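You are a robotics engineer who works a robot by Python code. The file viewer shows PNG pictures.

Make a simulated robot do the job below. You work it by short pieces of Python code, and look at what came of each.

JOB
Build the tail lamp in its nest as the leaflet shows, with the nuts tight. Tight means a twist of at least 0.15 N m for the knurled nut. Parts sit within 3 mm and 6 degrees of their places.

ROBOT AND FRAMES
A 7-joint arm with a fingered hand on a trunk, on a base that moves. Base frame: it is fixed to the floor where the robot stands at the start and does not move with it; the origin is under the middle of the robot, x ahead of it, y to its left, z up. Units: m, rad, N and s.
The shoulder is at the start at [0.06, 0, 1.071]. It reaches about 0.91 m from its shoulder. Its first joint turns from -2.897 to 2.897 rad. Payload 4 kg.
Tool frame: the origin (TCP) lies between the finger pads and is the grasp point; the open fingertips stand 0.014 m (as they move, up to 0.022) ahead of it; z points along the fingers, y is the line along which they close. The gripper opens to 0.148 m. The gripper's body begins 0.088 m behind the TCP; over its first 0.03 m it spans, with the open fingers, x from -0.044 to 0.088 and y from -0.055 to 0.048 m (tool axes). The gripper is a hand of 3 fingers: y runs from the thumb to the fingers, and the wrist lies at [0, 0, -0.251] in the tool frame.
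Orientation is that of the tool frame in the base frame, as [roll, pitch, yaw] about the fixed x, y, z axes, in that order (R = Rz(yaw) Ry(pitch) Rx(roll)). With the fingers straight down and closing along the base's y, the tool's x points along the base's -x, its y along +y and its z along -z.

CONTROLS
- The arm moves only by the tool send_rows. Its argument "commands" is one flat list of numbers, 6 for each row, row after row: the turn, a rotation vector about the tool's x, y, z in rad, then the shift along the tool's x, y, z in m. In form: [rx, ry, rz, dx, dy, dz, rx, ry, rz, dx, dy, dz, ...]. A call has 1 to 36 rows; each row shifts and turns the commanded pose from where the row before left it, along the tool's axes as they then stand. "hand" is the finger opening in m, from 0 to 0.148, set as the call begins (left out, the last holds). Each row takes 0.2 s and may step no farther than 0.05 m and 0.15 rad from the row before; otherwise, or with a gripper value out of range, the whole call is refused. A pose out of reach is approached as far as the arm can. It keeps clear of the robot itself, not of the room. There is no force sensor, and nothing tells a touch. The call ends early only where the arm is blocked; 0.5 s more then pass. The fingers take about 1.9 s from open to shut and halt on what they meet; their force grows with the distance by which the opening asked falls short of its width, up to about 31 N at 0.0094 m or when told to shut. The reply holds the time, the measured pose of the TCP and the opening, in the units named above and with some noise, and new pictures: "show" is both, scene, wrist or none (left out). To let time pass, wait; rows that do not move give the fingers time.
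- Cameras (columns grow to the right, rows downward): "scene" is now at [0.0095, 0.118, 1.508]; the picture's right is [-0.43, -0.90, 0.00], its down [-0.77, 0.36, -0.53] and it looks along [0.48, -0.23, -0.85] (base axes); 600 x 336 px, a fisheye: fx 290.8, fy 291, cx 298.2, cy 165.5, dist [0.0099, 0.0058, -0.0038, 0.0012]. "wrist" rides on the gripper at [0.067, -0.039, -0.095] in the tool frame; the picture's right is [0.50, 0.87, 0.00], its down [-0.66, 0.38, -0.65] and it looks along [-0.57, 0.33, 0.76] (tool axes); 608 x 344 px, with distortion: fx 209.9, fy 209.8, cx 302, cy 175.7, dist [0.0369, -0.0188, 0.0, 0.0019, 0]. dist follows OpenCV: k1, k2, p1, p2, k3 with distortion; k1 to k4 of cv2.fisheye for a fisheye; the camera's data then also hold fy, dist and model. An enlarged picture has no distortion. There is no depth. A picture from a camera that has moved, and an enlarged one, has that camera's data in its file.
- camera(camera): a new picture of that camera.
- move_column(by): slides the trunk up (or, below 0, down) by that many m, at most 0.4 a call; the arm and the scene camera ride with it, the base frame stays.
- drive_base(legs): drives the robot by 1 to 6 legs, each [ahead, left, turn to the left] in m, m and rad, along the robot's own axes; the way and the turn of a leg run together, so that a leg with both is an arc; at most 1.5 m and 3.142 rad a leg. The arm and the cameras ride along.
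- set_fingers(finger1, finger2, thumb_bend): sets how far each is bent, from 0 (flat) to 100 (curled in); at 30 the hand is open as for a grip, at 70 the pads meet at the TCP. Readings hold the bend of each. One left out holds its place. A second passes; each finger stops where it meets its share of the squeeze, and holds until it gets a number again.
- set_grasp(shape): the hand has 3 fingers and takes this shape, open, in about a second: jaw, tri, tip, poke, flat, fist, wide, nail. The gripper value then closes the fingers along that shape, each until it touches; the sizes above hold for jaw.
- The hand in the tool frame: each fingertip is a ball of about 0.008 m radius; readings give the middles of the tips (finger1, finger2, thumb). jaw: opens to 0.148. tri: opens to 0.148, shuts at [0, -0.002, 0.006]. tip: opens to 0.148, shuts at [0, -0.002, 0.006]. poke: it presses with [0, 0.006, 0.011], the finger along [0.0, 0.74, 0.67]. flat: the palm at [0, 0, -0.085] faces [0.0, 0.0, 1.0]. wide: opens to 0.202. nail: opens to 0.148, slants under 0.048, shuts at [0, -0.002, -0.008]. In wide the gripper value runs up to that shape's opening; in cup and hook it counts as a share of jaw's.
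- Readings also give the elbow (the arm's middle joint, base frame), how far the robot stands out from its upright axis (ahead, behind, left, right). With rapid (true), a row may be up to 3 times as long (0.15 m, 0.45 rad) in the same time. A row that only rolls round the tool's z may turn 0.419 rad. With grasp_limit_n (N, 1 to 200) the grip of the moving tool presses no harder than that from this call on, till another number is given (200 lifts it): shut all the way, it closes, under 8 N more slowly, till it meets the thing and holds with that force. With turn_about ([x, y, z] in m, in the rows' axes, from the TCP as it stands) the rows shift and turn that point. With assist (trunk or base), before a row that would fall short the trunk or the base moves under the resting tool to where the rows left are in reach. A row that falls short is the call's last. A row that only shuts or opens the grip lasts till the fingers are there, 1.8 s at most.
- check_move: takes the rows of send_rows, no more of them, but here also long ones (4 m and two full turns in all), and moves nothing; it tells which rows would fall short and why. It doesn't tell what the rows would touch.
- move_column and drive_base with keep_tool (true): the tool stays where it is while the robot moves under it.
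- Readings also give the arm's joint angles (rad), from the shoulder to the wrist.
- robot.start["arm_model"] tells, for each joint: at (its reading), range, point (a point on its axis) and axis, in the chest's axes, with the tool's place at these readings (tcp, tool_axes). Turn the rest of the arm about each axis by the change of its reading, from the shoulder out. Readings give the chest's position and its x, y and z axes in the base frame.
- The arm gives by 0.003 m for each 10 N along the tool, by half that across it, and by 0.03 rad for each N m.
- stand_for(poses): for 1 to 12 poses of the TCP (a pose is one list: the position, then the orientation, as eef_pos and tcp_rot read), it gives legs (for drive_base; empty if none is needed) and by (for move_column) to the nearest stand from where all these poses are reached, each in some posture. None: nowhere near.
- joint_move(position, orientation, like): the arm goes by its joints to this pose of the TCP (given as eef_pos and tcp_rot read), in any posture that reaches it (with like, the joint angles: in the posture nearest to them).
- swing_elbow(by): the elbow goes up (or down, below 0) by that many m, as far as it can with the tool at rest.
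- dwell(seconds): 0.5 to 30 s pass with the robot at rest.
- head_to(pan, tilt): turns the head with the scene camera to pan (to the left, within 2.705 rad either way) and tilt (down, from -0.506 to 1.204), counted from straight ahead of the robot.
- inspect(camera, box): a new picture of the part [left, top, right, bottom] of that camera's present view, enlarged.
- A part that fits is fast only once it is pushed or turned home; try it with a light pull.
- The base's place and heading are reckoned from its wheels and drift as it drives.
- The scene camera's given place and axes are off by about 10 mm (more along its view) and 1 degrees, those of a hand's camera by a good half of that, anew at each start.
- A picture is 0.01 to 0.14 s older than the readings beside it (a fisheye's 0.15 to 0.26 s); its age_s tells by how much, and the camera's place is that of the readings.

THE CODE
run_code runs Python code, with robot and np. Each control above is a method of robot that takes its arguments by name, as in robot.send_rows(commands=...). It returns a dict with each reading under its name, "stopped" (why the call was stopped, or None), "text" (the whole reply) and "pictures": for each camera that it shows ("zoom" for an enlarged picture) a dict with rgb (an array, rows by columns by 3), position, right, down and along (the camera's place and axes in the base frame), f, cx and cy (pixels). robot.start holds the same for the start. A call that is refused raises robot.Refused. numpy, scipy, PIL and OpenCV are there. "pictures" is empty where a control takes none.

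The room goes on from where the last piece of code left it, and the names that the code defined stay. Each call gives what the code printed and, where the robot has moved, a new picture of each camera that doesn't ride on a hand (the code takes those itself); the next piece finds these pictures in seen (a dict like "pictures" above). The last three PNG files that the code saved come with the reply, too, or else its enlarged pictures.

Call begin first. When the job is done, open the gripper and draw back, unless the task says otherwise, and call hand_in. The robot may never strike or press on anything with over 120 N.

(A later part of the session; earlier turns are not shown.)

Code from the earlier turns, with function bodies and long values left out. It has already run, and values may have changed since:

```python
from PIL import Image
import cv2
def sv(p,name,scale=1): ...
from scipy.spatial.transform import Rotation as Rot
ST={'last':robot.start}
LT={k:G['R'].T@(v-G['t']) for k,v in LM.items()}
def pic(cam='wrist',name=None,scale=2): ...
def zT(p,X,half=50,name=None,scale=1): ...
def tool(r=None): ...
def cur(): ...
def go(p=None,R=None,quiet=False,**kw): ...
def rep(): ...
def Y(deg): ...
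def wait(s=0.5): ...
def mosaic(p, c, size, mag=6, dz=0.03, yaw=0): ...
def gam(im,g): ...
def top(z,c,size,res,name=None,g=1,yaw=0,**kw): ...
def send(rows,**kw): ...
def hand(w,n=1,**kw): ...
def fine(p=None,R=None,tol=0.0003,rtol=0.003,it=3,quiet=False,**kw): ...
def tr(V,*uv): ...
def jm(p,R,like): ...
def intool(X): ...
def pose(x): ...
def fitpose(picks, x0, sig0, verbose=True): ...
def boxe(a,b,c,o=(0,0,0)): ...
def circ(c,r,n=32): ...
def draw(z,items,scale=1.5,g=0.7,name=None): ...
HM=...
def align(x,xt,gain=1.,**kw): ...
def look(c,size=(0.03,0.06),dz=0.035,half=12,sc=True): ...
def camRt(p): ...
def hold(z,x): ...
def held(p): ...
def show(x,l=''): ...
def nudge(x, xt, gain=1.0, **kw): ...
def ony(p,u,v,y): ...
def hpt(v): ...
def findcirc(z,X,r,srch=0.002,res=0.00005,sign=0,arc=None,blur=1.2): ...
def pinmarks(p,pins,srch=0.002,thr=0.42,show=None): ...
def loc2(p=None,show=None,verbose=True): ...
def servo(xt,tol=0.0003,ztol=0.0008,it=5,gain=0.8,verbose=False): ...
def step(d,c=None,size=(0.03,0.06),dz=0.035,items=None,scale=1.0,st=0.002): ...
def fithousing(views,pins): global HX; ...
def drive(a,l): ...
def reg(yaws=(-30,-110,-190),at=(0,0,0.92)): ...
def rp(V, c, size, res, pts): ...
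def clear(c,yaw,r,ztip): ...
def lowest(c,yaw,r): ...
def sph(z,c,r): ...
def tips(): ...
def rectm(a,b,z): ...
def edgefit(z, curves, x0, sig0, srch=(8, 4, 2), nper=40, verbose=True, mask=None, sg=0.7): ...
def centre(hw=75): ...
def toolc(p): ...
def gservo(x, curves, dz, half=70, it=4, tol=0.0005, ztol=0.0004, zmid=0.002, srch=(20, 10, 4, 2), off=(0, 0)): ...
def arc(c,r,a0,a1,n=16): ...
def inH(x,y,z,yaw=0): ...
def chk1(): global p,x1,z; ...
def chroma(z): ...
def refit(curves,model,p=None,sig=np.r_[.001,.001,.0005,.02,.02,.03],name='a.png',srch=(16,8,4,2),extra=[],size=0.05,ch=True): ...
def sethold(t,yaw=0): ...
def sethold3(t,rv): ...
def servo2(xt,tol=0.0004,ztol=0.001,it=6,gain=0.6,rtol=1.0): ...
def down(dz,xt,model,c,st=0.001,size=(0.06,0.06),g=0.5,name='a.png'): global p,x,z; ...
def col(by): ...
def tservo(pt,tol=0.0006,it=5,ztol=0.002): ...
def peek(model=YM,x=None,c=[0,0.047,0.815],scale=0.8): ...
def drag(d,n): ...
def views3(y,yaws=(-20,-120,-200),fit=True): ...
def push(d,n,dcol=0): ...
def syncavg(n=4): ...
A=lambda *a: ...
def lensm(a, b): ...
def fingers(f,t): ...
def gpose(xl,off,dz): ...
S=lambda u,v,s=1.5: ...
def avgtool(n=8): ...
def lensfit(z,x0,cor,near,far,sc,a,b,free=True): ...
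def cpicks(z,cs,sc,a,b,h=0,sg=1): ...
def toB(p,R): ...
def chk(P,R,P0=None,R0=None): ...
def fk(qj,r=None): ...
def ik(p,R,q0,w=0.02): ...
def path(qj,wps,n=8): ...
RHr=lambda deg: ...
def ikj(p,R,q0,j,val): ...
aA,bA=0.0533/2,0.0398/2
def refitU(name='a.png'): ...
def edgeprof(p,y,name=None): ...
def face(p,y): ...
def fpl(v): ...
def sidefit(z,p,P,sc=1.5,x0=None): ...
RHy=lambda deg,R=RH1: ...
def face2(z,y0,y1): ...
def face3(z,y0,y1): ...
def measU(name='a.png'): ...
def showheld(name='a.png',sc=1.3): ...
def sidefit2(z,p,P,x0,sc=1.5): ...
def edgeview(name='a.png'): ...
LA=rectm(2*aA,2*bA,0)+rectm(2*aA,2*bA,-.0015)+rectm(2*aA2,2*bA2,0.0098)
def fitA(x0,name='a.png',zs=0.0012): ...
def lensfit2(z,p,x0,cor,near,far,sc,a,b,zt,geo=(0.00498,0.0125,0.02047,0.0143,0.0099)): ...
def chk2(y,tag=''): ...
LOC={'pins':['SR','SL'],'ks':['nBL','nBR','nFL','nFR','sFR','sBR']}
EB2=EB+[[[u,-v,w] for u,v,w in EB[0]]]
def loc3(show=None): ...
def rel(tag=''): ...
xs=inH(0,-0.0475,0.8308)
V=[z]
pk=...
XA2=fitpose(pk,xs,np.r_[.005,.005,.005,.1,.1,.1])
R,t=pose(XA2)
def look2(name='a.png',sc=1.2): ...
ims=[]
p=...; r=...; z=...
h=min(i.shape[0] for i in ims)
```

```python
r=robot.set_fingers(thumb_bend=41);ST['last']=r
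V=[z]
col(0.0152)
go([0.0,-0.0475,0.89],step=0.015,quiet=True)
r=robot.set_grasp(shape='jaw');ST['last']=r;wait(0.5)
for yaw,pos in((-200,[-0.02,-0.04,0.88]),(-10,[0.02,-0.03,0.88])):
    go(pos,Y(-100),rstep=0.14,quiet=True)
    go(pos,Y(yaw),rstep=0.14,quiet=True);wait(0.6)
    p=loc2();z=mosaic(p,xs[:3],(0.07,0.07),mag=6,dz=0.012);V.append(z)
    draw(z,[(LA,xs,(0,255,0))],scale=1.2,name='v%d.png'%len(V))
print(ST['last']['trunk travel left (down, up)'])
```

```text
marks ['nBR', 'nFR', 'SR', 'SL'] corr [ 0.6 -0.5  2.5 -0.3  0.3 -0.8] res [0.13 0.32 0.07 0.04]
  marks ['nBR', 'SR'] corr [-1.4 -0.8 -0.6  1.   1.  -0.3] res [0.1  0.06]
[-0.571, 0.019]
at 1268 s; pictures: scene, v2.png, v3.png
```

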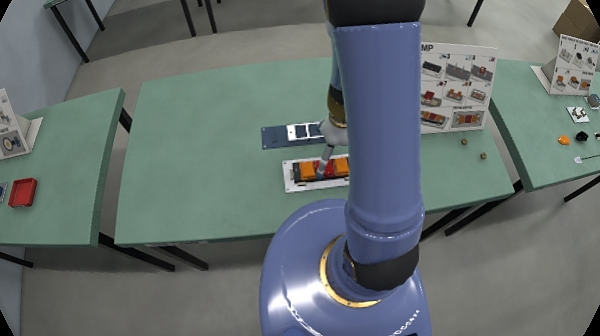

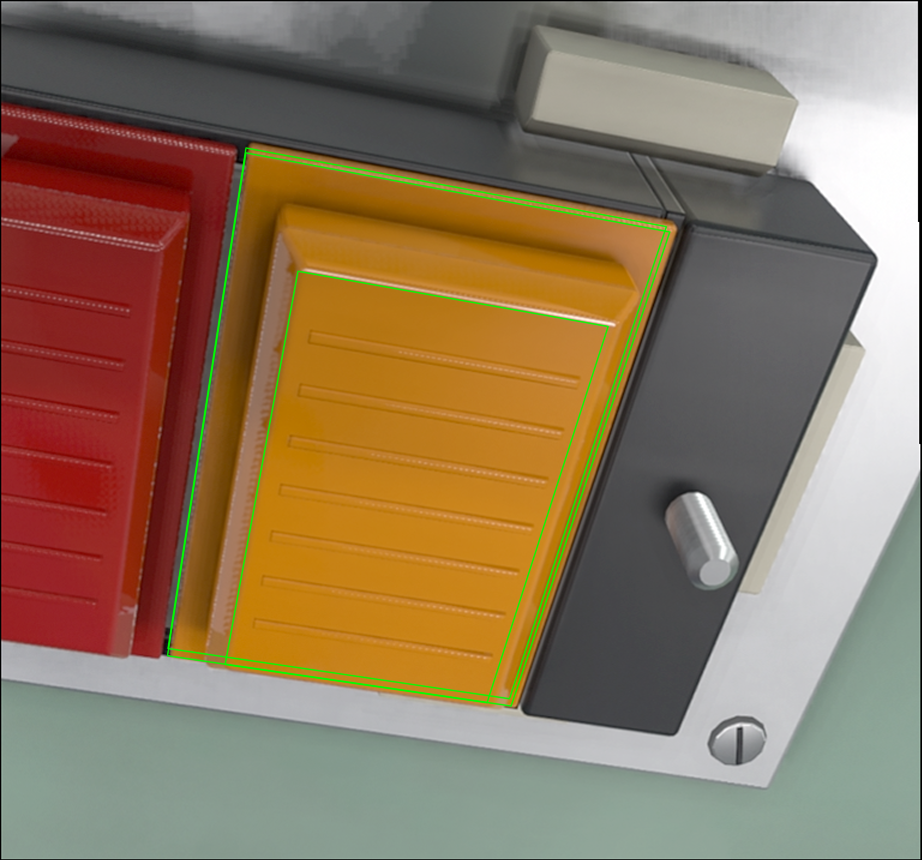

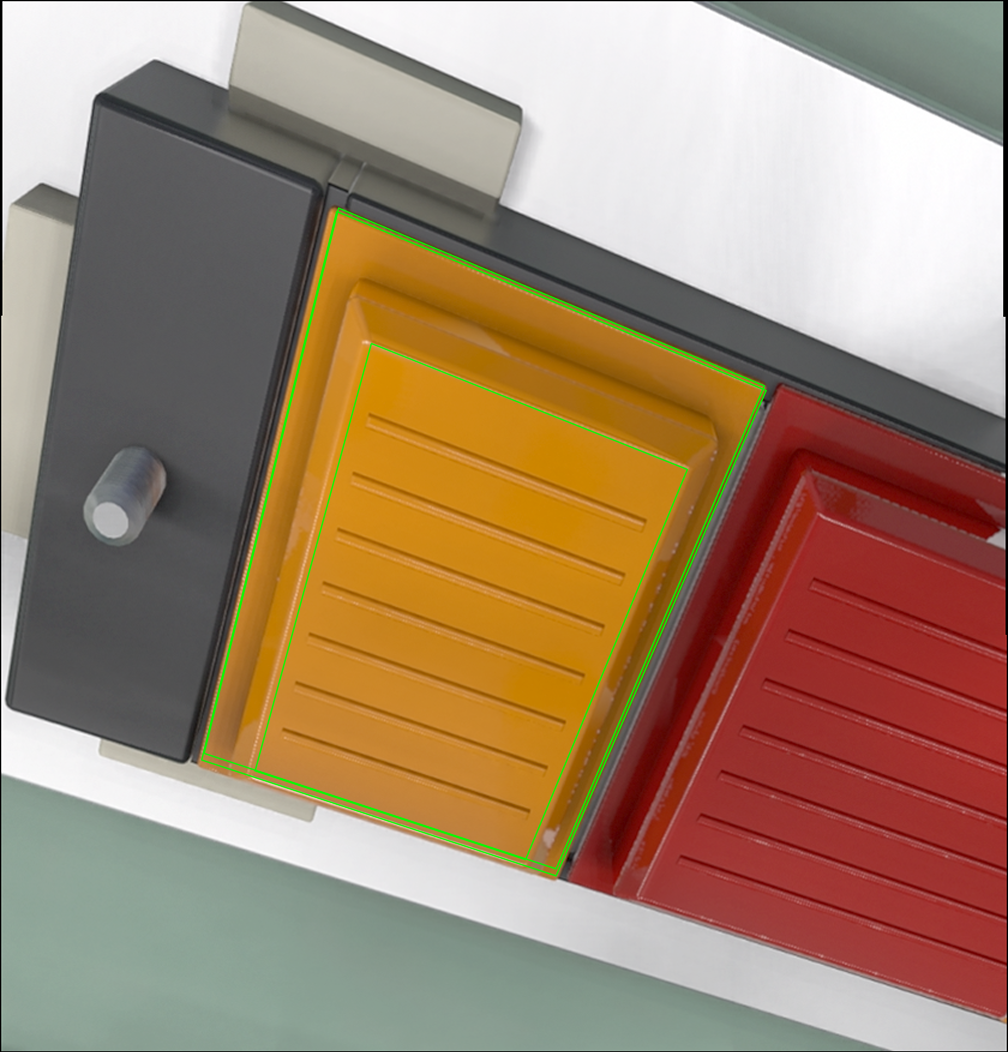

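```python
import inspect as _i
print(EB2, HM if len(str(HM))<500 else 'HM long')
p=pic('wrist','w.png');s=pic('scene','s.png');rep()
print(ST['last']['text'])
```

```text
[[[-0.02765, 0.069, 0.8308], [0.02765, 0.069, 0.8308], [0.02765, 0.0875, 0.8308], [-0.02765, 0.0875, 0.8308], [-0.02765, 0.069, 0.8308]], [[-0.02765, -0.069, 0.8308], [0.02765, -0.069, 0.8308], [0.02765, -0.0875, 0.8308], [-0.02765, -0.0875, 0.8308], [-0.02765, -0.069, 0.8308]]] HM long
t 1268.2 T [ 0.0215 -0.0314  0.8805] err [ 1.5 -1.4  0.5] rot [-3. -3.  3.] w 0.1464 bend [30.0, 30.0, 30.0] j7 -1.803
t: 1268.2
eef_pos: [0.5138, -0.1634, 0.8805]
tcp_rot: [-3.139, 0.003, 2.758]
gripper_width: 0.1464
shape: jaw
bend: [30.0, 30.0, 30.0]
fingertips: [[0.0708, 0.0416, 0.0055], [-0.0708, 0.0409, 0.0049], [-0.0004, -0.0824, 0.0058]]
joint angles: [-0.202, 0.468, -0.305, 2.349, 0.375, 0.365, -1.803]
elbow: [0.385, -0.0827, 1.4195]
trunk travel left (down, up): [-0.571, 0.019]
robot x, y, heading: [0.1417, -0.0644, -0.195]
stands out: [0.471, 0.321, 0.326, 0.309]
chest position: [0.1437, -0.0657, 1.1362]
chest axes: [[0.9817, -0.1907, -0.0001], [0.1907, 0.9817, -0.0001], [0.0001, 0.0, 1.0]]
head pan, tilt: [-0.152, 1.08]
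at 1268 s; pictures: w.png, s.png
```

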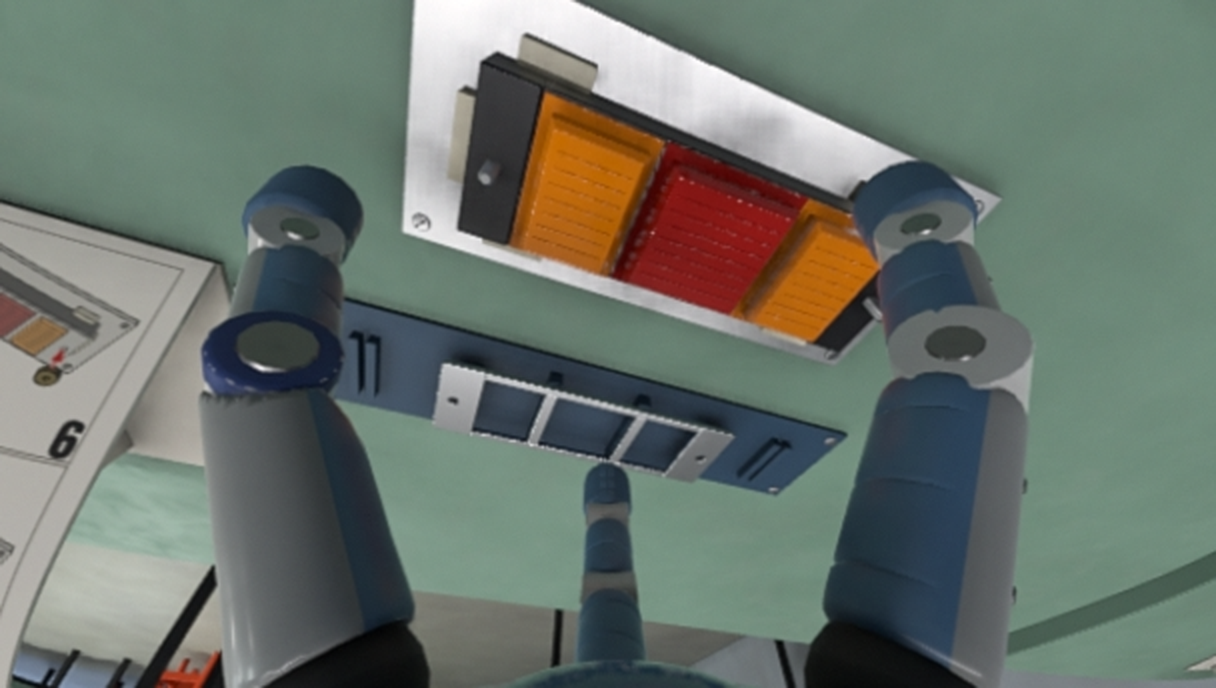

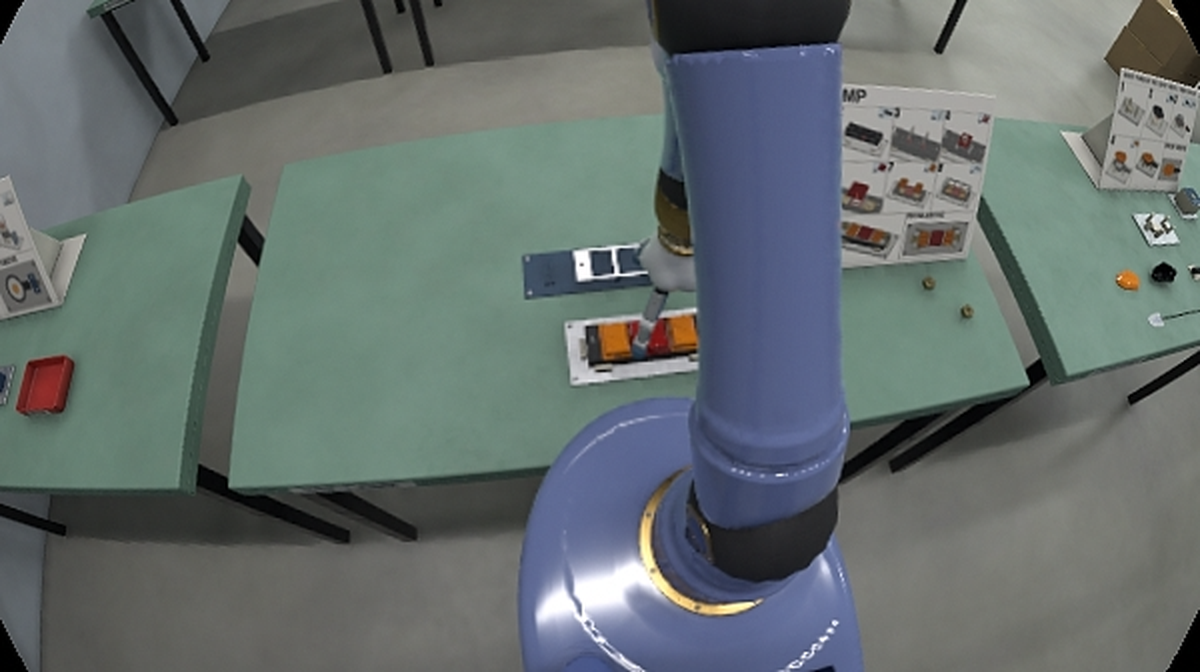

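```python
z=robot.inspect(camera='scene',box=[415,40,505,135])['pictures']['zoom'];Image.fromarray(cv2.resize(z['rgb'],None,fx=1.8,fy=1.8,interpolation=cv2.INTER_CUBIC)).save('a.png')
go((0.10,0.0,0.90),Y(-90));wait()
p=pic('wrist','w.png')
LOC['ks']=list(LT.keys());LOC['pins']=[]
p=loc2()
z=mosaic(p,(0.1397,0,0.812),(0.19,0.07),mag=4,dz=0.006);sv(z,'b.png',1);print(z['rgb'].shape, LT)
```

```text
t 1270.7 T [ 0.1018 -0.0002  0.8996] err [ 1.8 -0.2 -0.4] rot [-6.  5.  1.] w 0.1464 bend [30.0, 30.0, 30.0] j7 -0.55
  marks ['nBR', 'sBR'] corr [ 1.5 -0.4 -0.6 -0.4 -0.7 -0.6] res [0.04 0.03]
(839, 770, 3) {'nBL': array([0.0418, 0.1066, 0.8094]), 'nBR': array([ 0.0418, -0.1066,  0.8094]), 'nFL': array([-0.0418,  0.1066,  0.8094]), 'nFR': array([-0.0418, -0.1066,  0.8094]), 'sFL': array([0.1076, 0.1615, 0.8052]), 'sBL': array([0.1715, 0.1615, 0.8052]), 'sFR': array([ 0.1076, -0.1615,  0.8052]), 'sBR': array([ 0.1715, -0.1615,  0.8052])}
at 1271 s; pictures: scene, a.png, w.png, b.png
```

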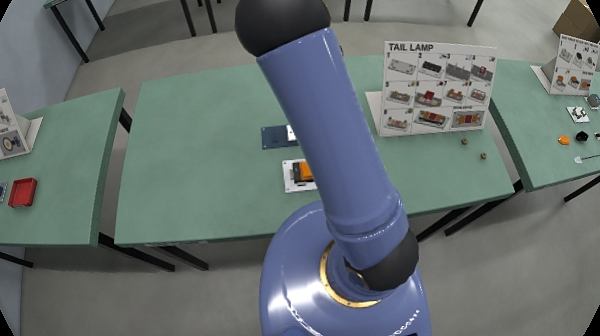

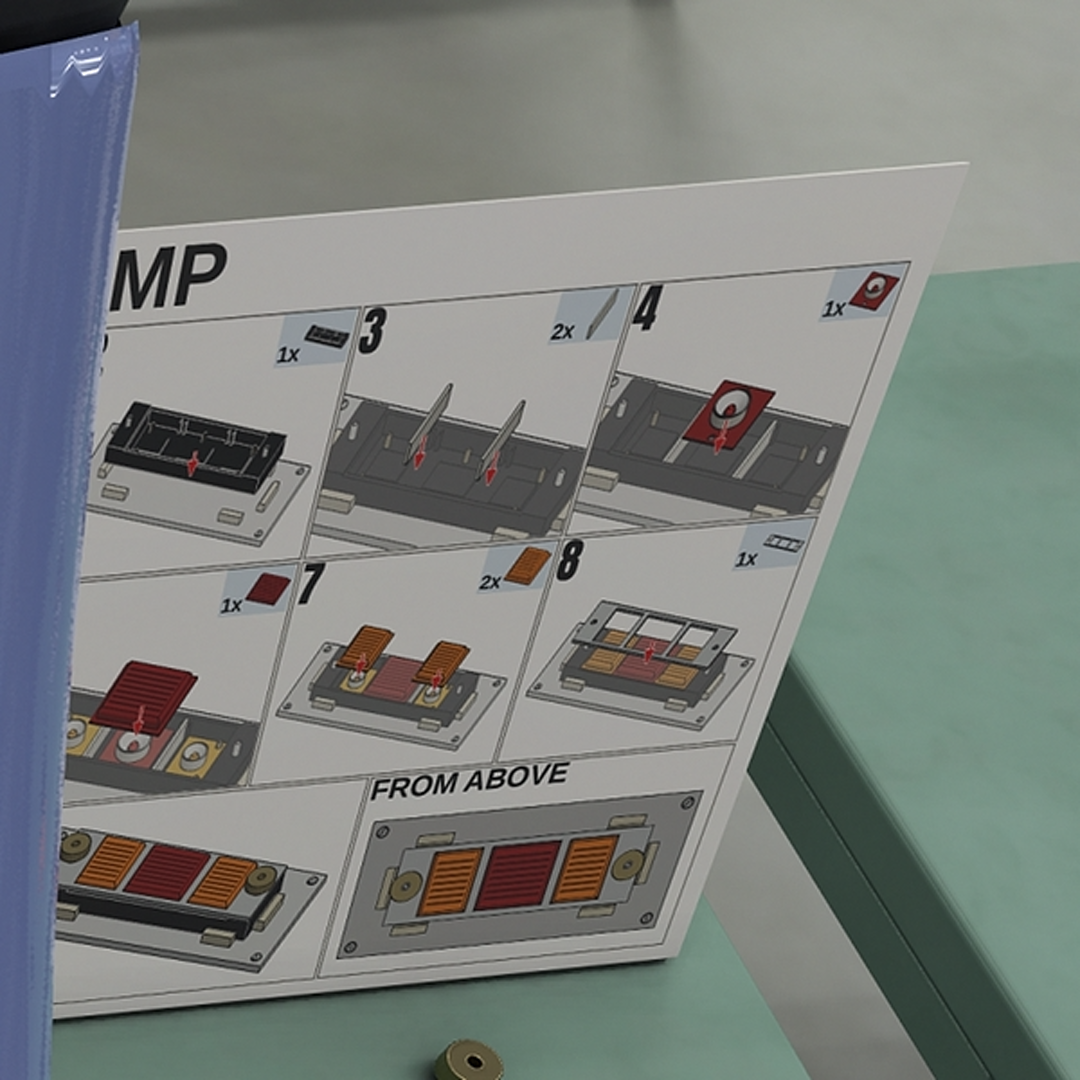

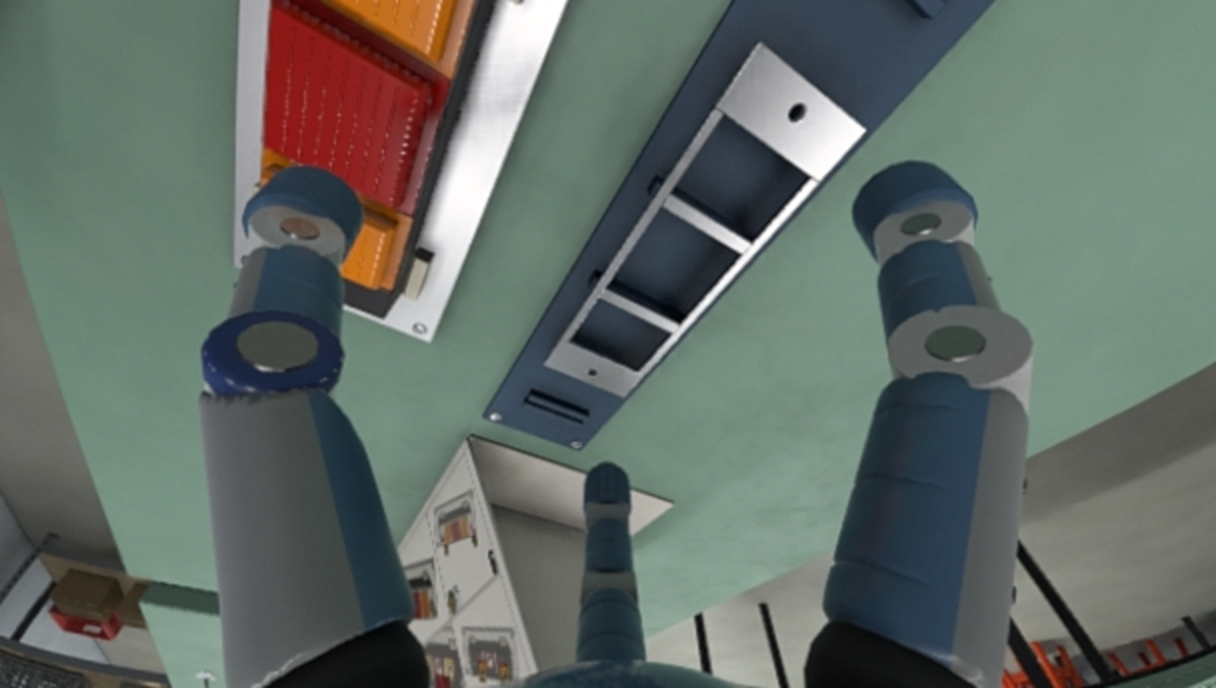

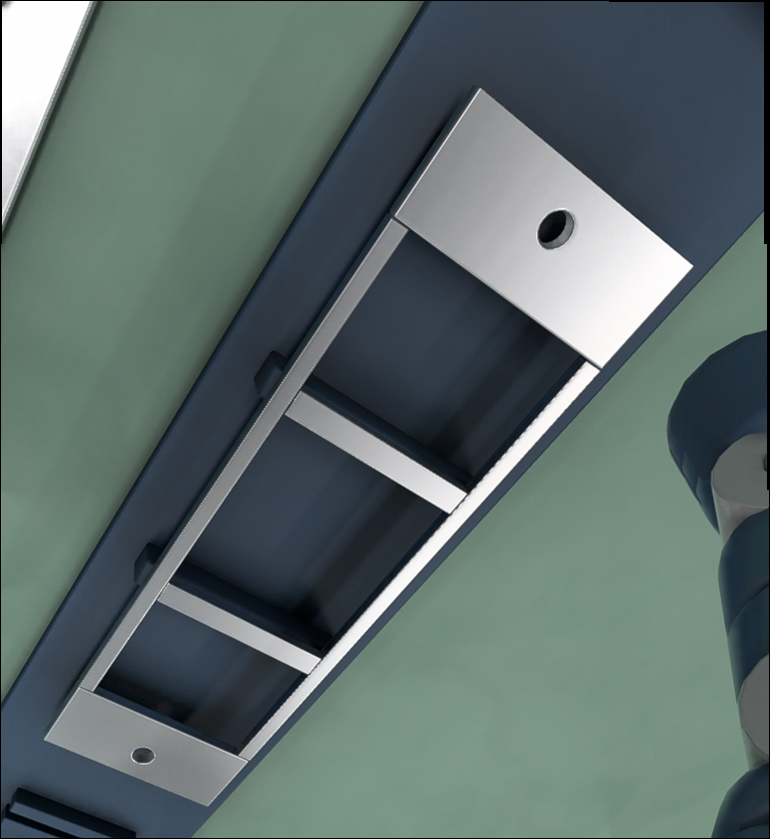

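```python
pB1=p;zB1=z
go((0.14,0.0,0.88),Y(-30));wait()
p=loc2();pB2=p
z=mosaic(p,(0.1397,0,0.812),(0.19,0.07),mag=5,dz=0.006);sv(z,'b.png',1);print(z['rgb'].shape);zB2=z
go((0.21,0.0,0.86),Y(-30));wait()
go((0.16,0.0,0.86),Y(-30));wait()
p=loc2();pB3=p;sv(p,'w.png',2)
```

```text
t 1273.5 T [0.1419 0.0002 0.8804] err [1.9 0.2 0.4] rot [-1.  2. -3.] w 0.1464 bend [30.0, 30.0, 30.0] j7 -1.407
  marks ['sFL', 'sFR'] corr [ 1.   1.3  1.3  0.9 -0.3 -1.7] res [0.02 0.01]
(438, 1354, 3)
t 1274.8 T [0.2126 0.0015 0.8618] err [2.6 1.5 1.8] rot [-1.  9. -1.] w 0.1464 bend [30.0, 30.0, 30.0] j7 -1.351
t 1276.1 T [0.1625 0.0013 0.861 ] err [2.5 1.3 1. ] rot [-1.  1. -3.] w 0.1464 bend [30.0, 30.0, 30.0] j7 -1.405
  marks ['sFL', 'sFR', 'sBR'] corr [ 4.5  0.1  1.   0.2 -0.2 -0.6] res [0.02 0.11 0.15]
at 1277 s; pictures: scene, b.png, w.png
```

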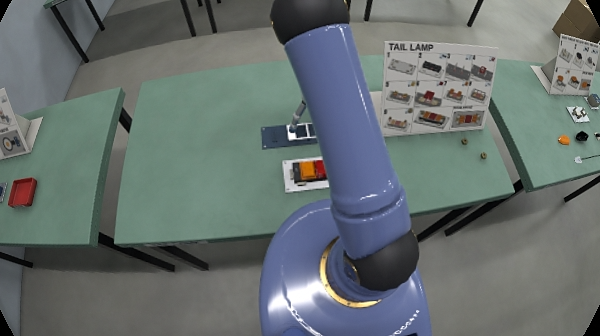

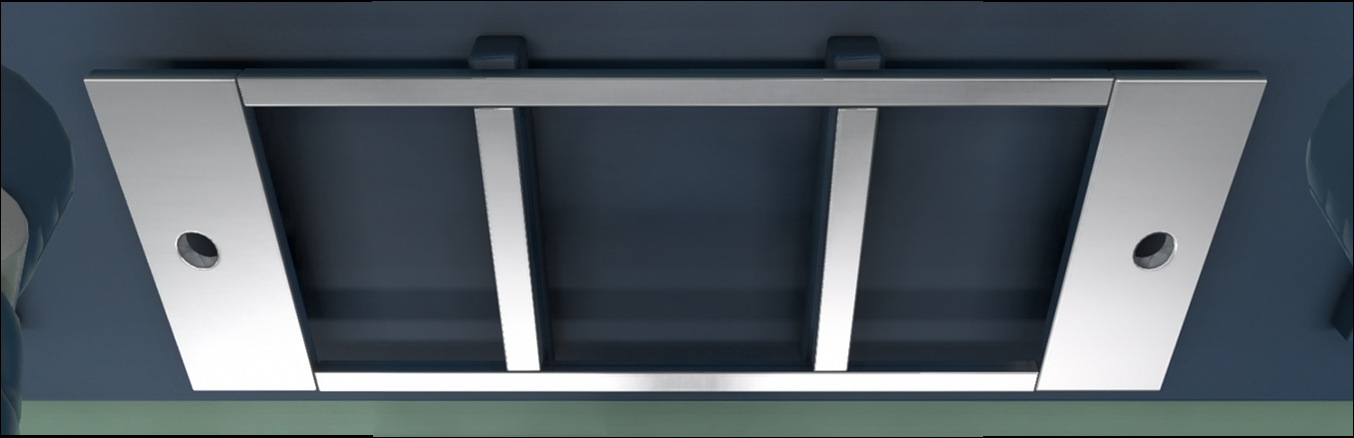

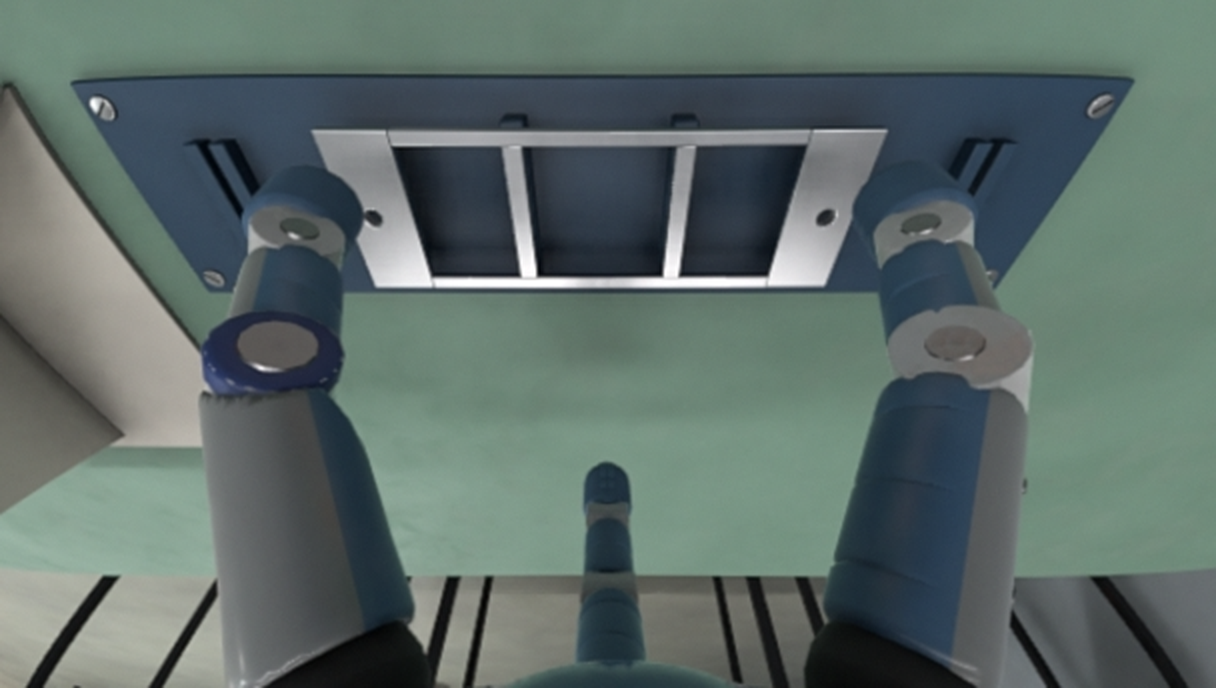

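```python
zB3=mosaic(pB3,(0.1397,0,0.812),(0.19,0.07),mag=4,dz=0.006)
ims=[top(z,(0.1397,0,0.8177),(0.2,0.08),0.00015,g=0.6) for z in (zB1,zB2,zB3)]
Image.fromarray(np.vstack(ims)).save('a.png');print(ims[0].shape)
zz=zT(pB2,(0.112,0.028,0.812),25);Image.fromarray(gam(zz['rgb'],0.5)).resize((1216,688)).save('b.png')
```

```text
(533, 1333, 3)
at 1277 s; pictures: a.png, b.png
```

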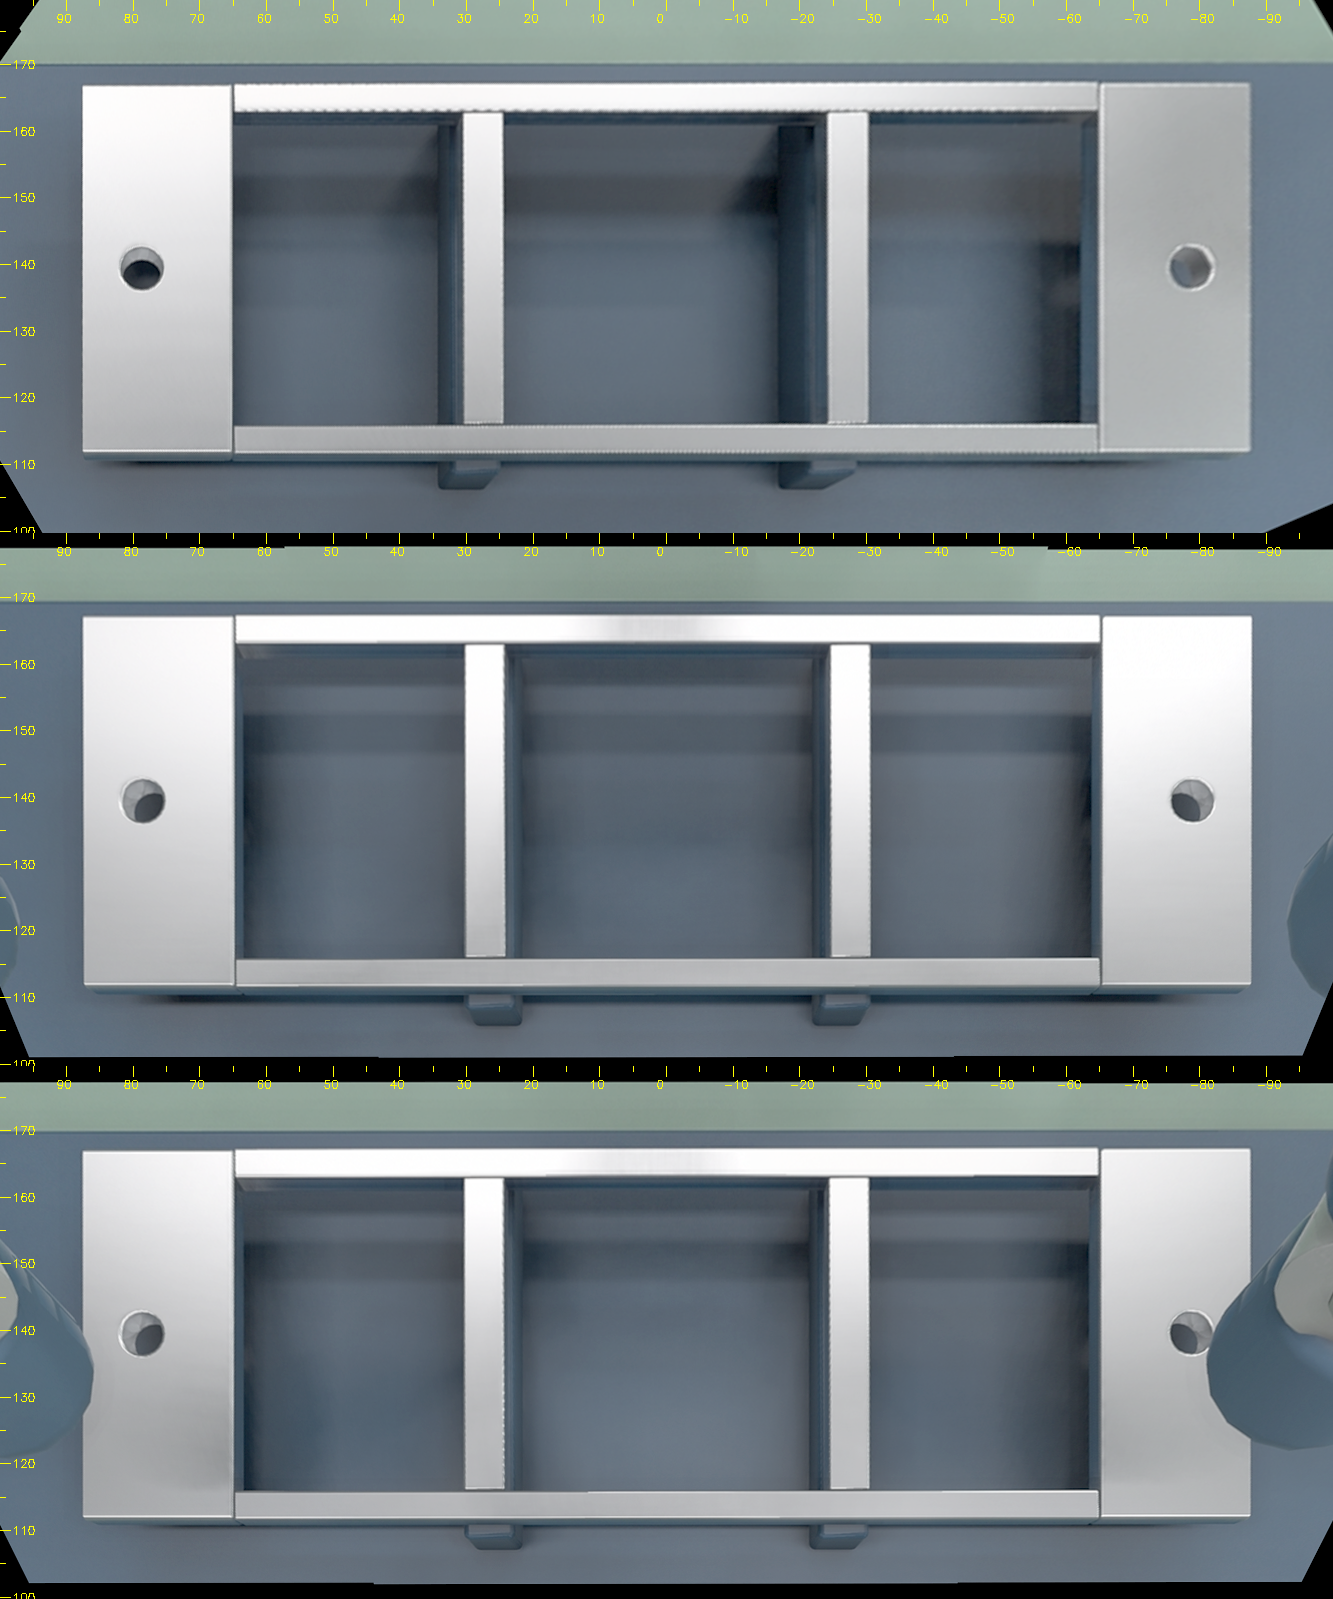

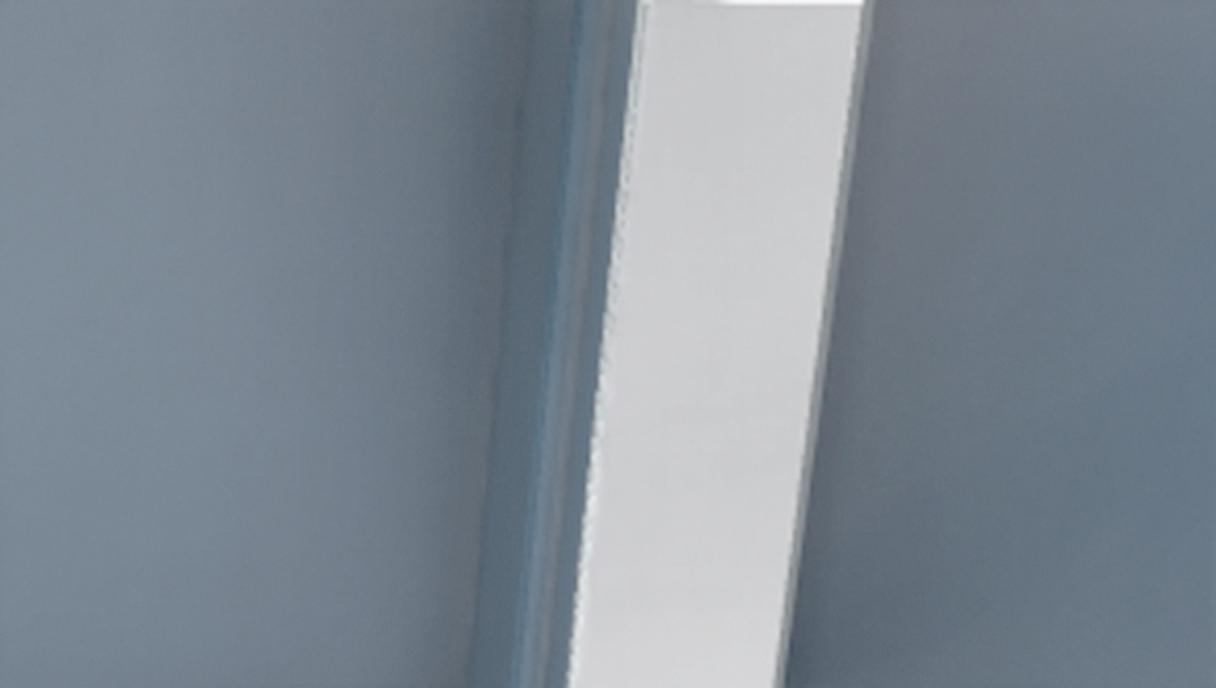

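```python
def rc(x0,x1,y0,y1,z=0): return [[x0,y0,z],[x1,y0,z],[x1,y1,z],[x0,y1,z],[x0,y0,z]]
a,b=0.02755,0.0876
BZ=[rc(-a,a,-b,b),rc(-.0235,.0235,-.0242,.0242),rc(-.0235,.0235,.0303,.0648),rc(-.0235,.0235,-.0648,-.0303),circ((0,.0788,0),.00325),circ((0,-.0788,0),.00325)]
xb=np.r_[0.1396,-0.0001,0.8177,0,0,0]
for z in (zB1,zB2,zB3): x=edgefit(z,BZ,xb,np.r_[.002,.002,.002,.02,.02,.02],srch=(4,2,2))
xb=edgefit([zB1,zB2,zB3],[BZ]*3,xb,np.r_[.002,.002,.002,.02,.02,.02],srch=(4,2,2))
draw(zB2,[(BZ,xb,(255,0,0)),([rc(-a,a,-b,b,-0.003)],xb,(0,255,0))],scale=1.2,name='a.png')
go((0.151,0,0.86),Y(-90));hand(0.092,n=6,grasp_limit_n=10);wait();rep();print(ST['last']['fingertips'])
go((0.151,0,0.842),Y(-90),step=0.01);wait()
def locb(x0,show=None,sig=np.r_[.003,.003,.002,.01,.01,.02],srch=(14,7,3,2),p=None,verbose=True):
    p=p or loc2(verbose=verbose);z=mosaic(p,x0[:3],(0.185,0.062),mag=3,dz=0.001)
    x=edgefit(z,BZ,x0,sig,srch=srch,verbose=verbose)
    if show: draw(z,[(BZ,x,(255,0,0))],scale=1.3,name=show)
    return p,z,x
p,z,x=locb(xb,'b.png');print(toolc(p)[0],tool()[0]);sv(p,'w.png',2)
```

```text
edge fit [139.48   0.09 817.56] [-0.21 -0.53  0.01] n 1452 med 0.25 in 0.99
edge fit [139.34  -0.23 817.97] [ 0.1  -0.79  0.09] n 1452 med 0.25 in 0.96
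edge fit [139.37  -0.06 817.98] [-0.11 -0.26  0.07] n 1410 med 0.26 in 0.95
edge fit [139.43  -0.02 817.78] [-0.09 -0.63  0.05] n 4315 med 0.25 in 0.92
t 1278.7 T [0.1538 0.0007 0.8601] err [2.8 0.7 0.1] rot [ 2.  3. -1.] w 0.1464 bend [30.0, 30.0, 30.0] j7 -0.557
t 1281.7 T [0.1537 0.0005 0.8602] err [2.7 0.5 0.2] rot [1. 2. 1.] w 0.0927 bend [45.0, 45.0, 45.0] j7 -0.56
[[0.0476, 0.0271, 0.0062], [-0.047, 0.027, 0.0065], [0.0003, -0.054, 0.0059]]
t 1282.5 T [0.1529 0.     0.8424] err [1.9 0.  0.4] rot [ 3.  3. -1.] w 0.0927 bend [45.0, 45.0, 45.0] j7 -0.592
  marks ['sFR', 'sBR'] corr [ 0.9 -0.3  0.  -0.1 -0.6 -0.3] res [0.03 0.03]
edge fit [139.83  -1.   817.26] [-0.07 -0.05  0.01] n 1393 med 0.25 in 0.96
[0.1532 0.0019 0.8427] [0.1528 0.0001 0.8427]
at 1283 s; pictures: scene, a.png, b.png, w.png
```

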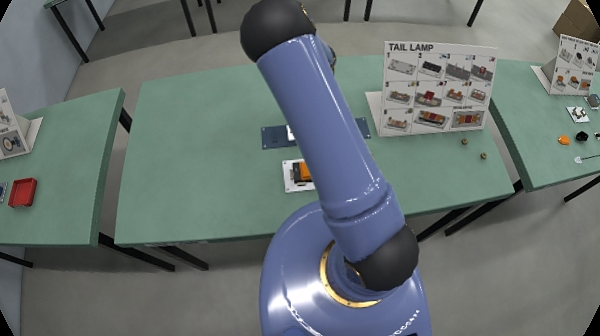

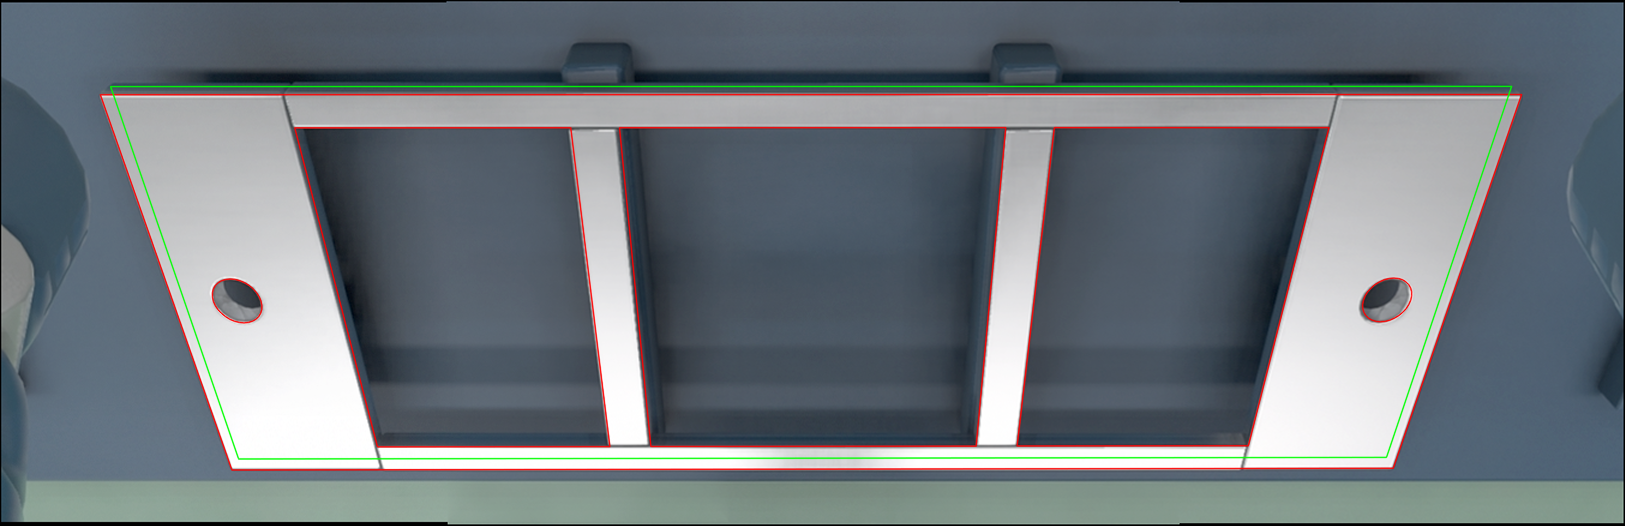

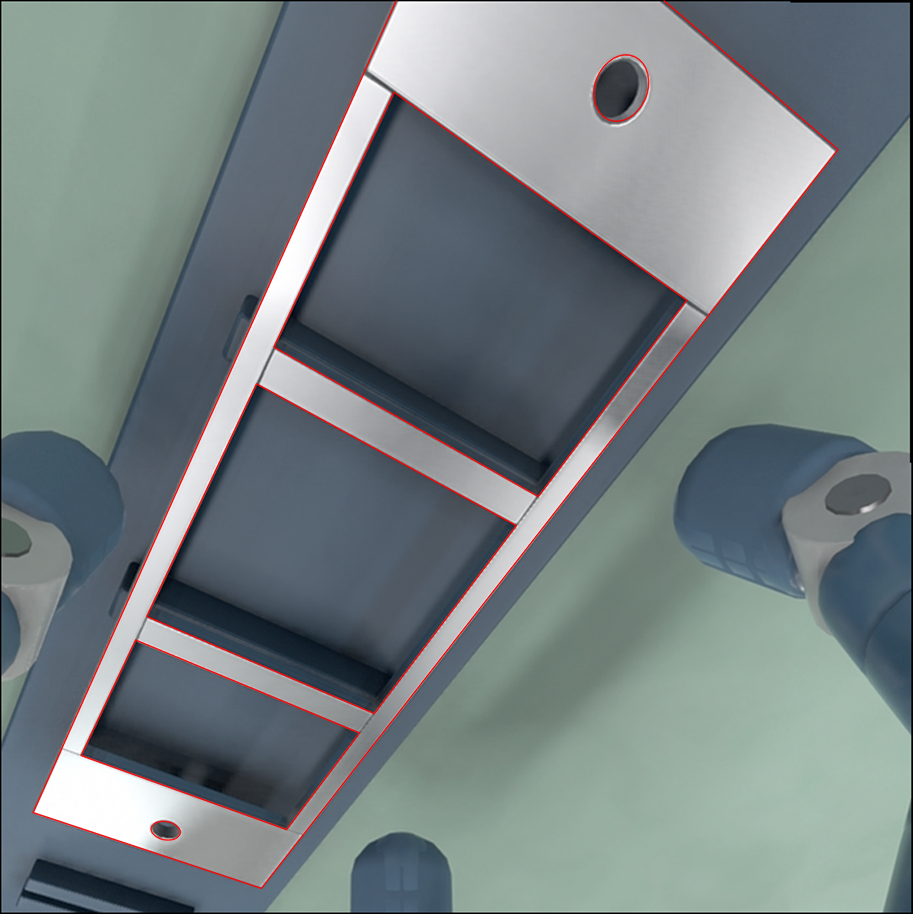

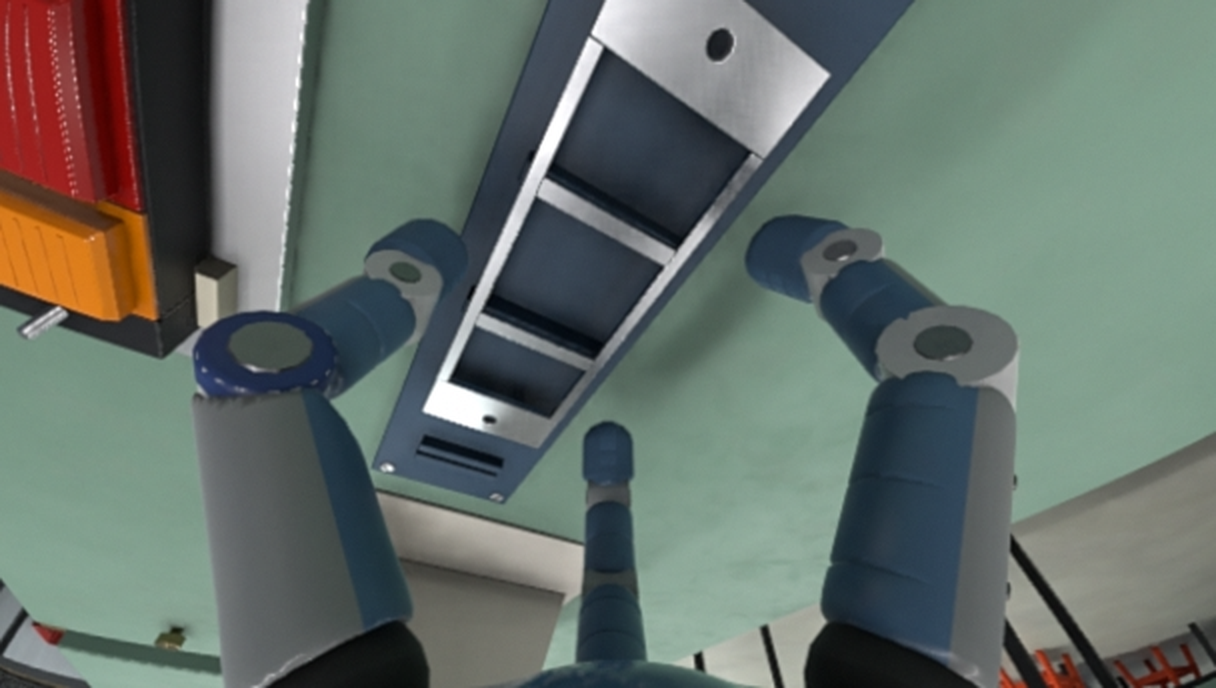

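```python
def bserv(x,off,tol=0.0005,it=4,usez=False):
    for i in range(it+1):
        p,z,x=locb(x,verbose=False);d=x[:3]+off-toolc(p)[0];Rt=toolc(p)[1]
        rv=Rot.from_matrix(pose(x)[0]@Y(-90)@Rt.T).as_rotvec()
        print(' to go',(d*1000).round(2),np.degrees(rv).round(2))
        if not usez: d[2]=0
        if np.linalg.norm(d)<tol or i==it: break
        go(cur()[0]+d*(1 if np.linalg.norm(d)>0.002 else 0.75),quiet=True,step=0.004);wait(0.6)
    return p,z,x
OFFB=np.array([0.0115,0,0.004])
go(cur()[0]-[0,0,0.008],step=0.004);wait()
p,z,x=bserv(x,OFFB)
d=x[2]+OFFB[2]-toolc(p)[0][2];col(d+0.002);print(ST['last']['fingertips'])
p,z,x=bserv(x,OFFB,it=0);sv(p,'w.png',2);rep();print(tips())
```

```text
t 1283.8 T [ 0.1538 -0.0014  0.8341] err [ 2.8 -1.4  0.1] rot [1. 3. 0.] w 0.0927 bend [45.0, 45.0, 45.0] j7 -0.602
 to go [ -1.91  -2.19 -13.27] [-0.34 -0.2  -0.06]
 to go [  0.37   0.47 -13.05] [-0.34 -0.2  -0.06]
 to go [  0.15  -0.62 -13.8 ] [-0.35 -0.22 -0.06]
 to go [  0.19   0.28 -13.53] [-0.33 -0.21 -0.05]
[[0.0476, 0.0271, 0.0062], [-0.047, 0.027, 0.0065], [0.0003, -0.054, 0.0059]]
 to go [ 0.25  0.74 -1.92] [-0.34 -0.21 -0.06]
t 1288.8 T [ 0.1512 -0.0035  0.8236] err [ 1.7 -1.2  1.1] rot [ 2.  4. -1.] w 0.0927 bend [45.0, 45.0, 45.0] j7 -0.618
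[array([0.1783, 0.0441, 0.8174]), array([ 0.1781, -0.0505,  0.8169]), array([ 0.0972, -0.0032,  0.8179])]
at 1289 s; pictures: scene, w.png
```

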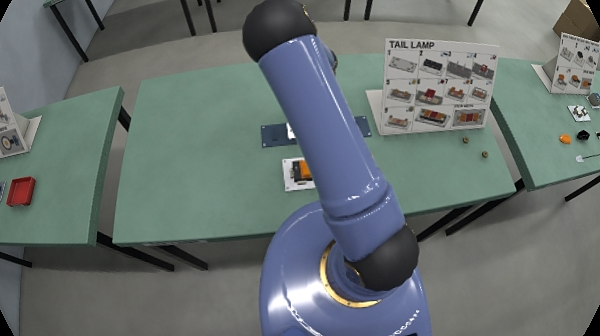

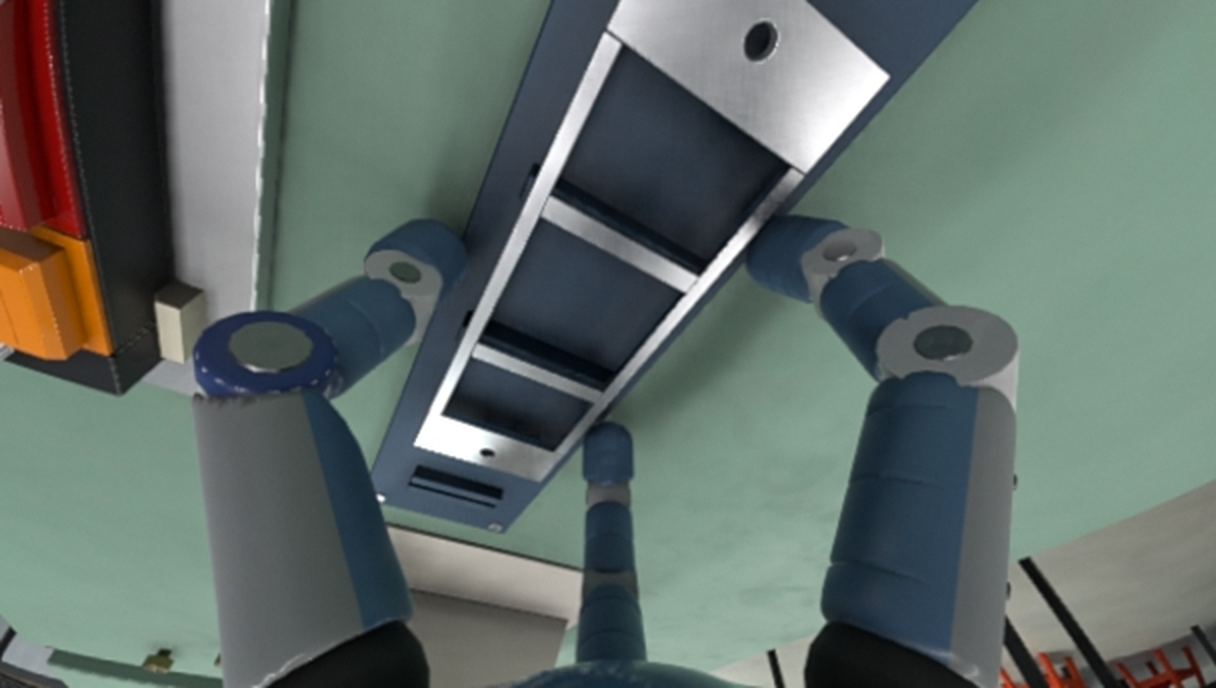

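```python
col(-0.0019);print(ST['last']['fingertips'])
for w in (0.086,0.080,0.075,0.070):
    r=hand(w,n=3,grasp_limit_n=10);r=wait(0.5);print(w,r['gripper_width'],r['bend'],r['fingertips'])
p,z,x=bserv(x,OFFB,it=0);sv(p,'w.png',2);rep();print(x)
```

```text
[[0.0476, 0.0271, 0.0062], [-0.047, 0.027, 0.0065], [0.0003, -0.054, 0.0059]]
0.086 0.0857 [47.0, 47.0, 47.0] [[0.0441, 0.0254, 0.0062], [-0.0438, 0.0251, 0.0062], [-0.0003, -0.0508, 0.006]]
0.08 0.0803 [49.0, 48.0, 48.0] [[0.0412, 0.0243, 0.0055], [-0.0422, 0.0244, 0.0064], [-0.0003, -0.0478, 0.0056]]
0.075 0.0747 [51.0, 51.0, 49.0] [[0.0381, 0.0231, 0.0065], [-0.0368, 0.0224, 0.0058], [-0.0003, -0.0471, 0.006]]
0.07 0.0715 [52.0, 52.0, 50.0] [[0.0371, 0.022, 0.0058], [-0.0346, 0.0206, 0.0066], [0.0004, -0.0461, 0.0061]]
 to go [ 0.17  0.25 -0.8 ] [-0.34 -0.13 -0.3 ]
t 1296.8 T [ 0.1533 -0.0022  0.8226] err [3.8 0.1 2. ] rot [ 2.  1. -1.] w 0.0715 bend [52.0, 52.0, 50.0] j7 -0.613
[ 0.1402 -0.0006  0.8173 -0.0014  0.0002 -0.0041]
at 1297 s; pictures: scene, w.png
```

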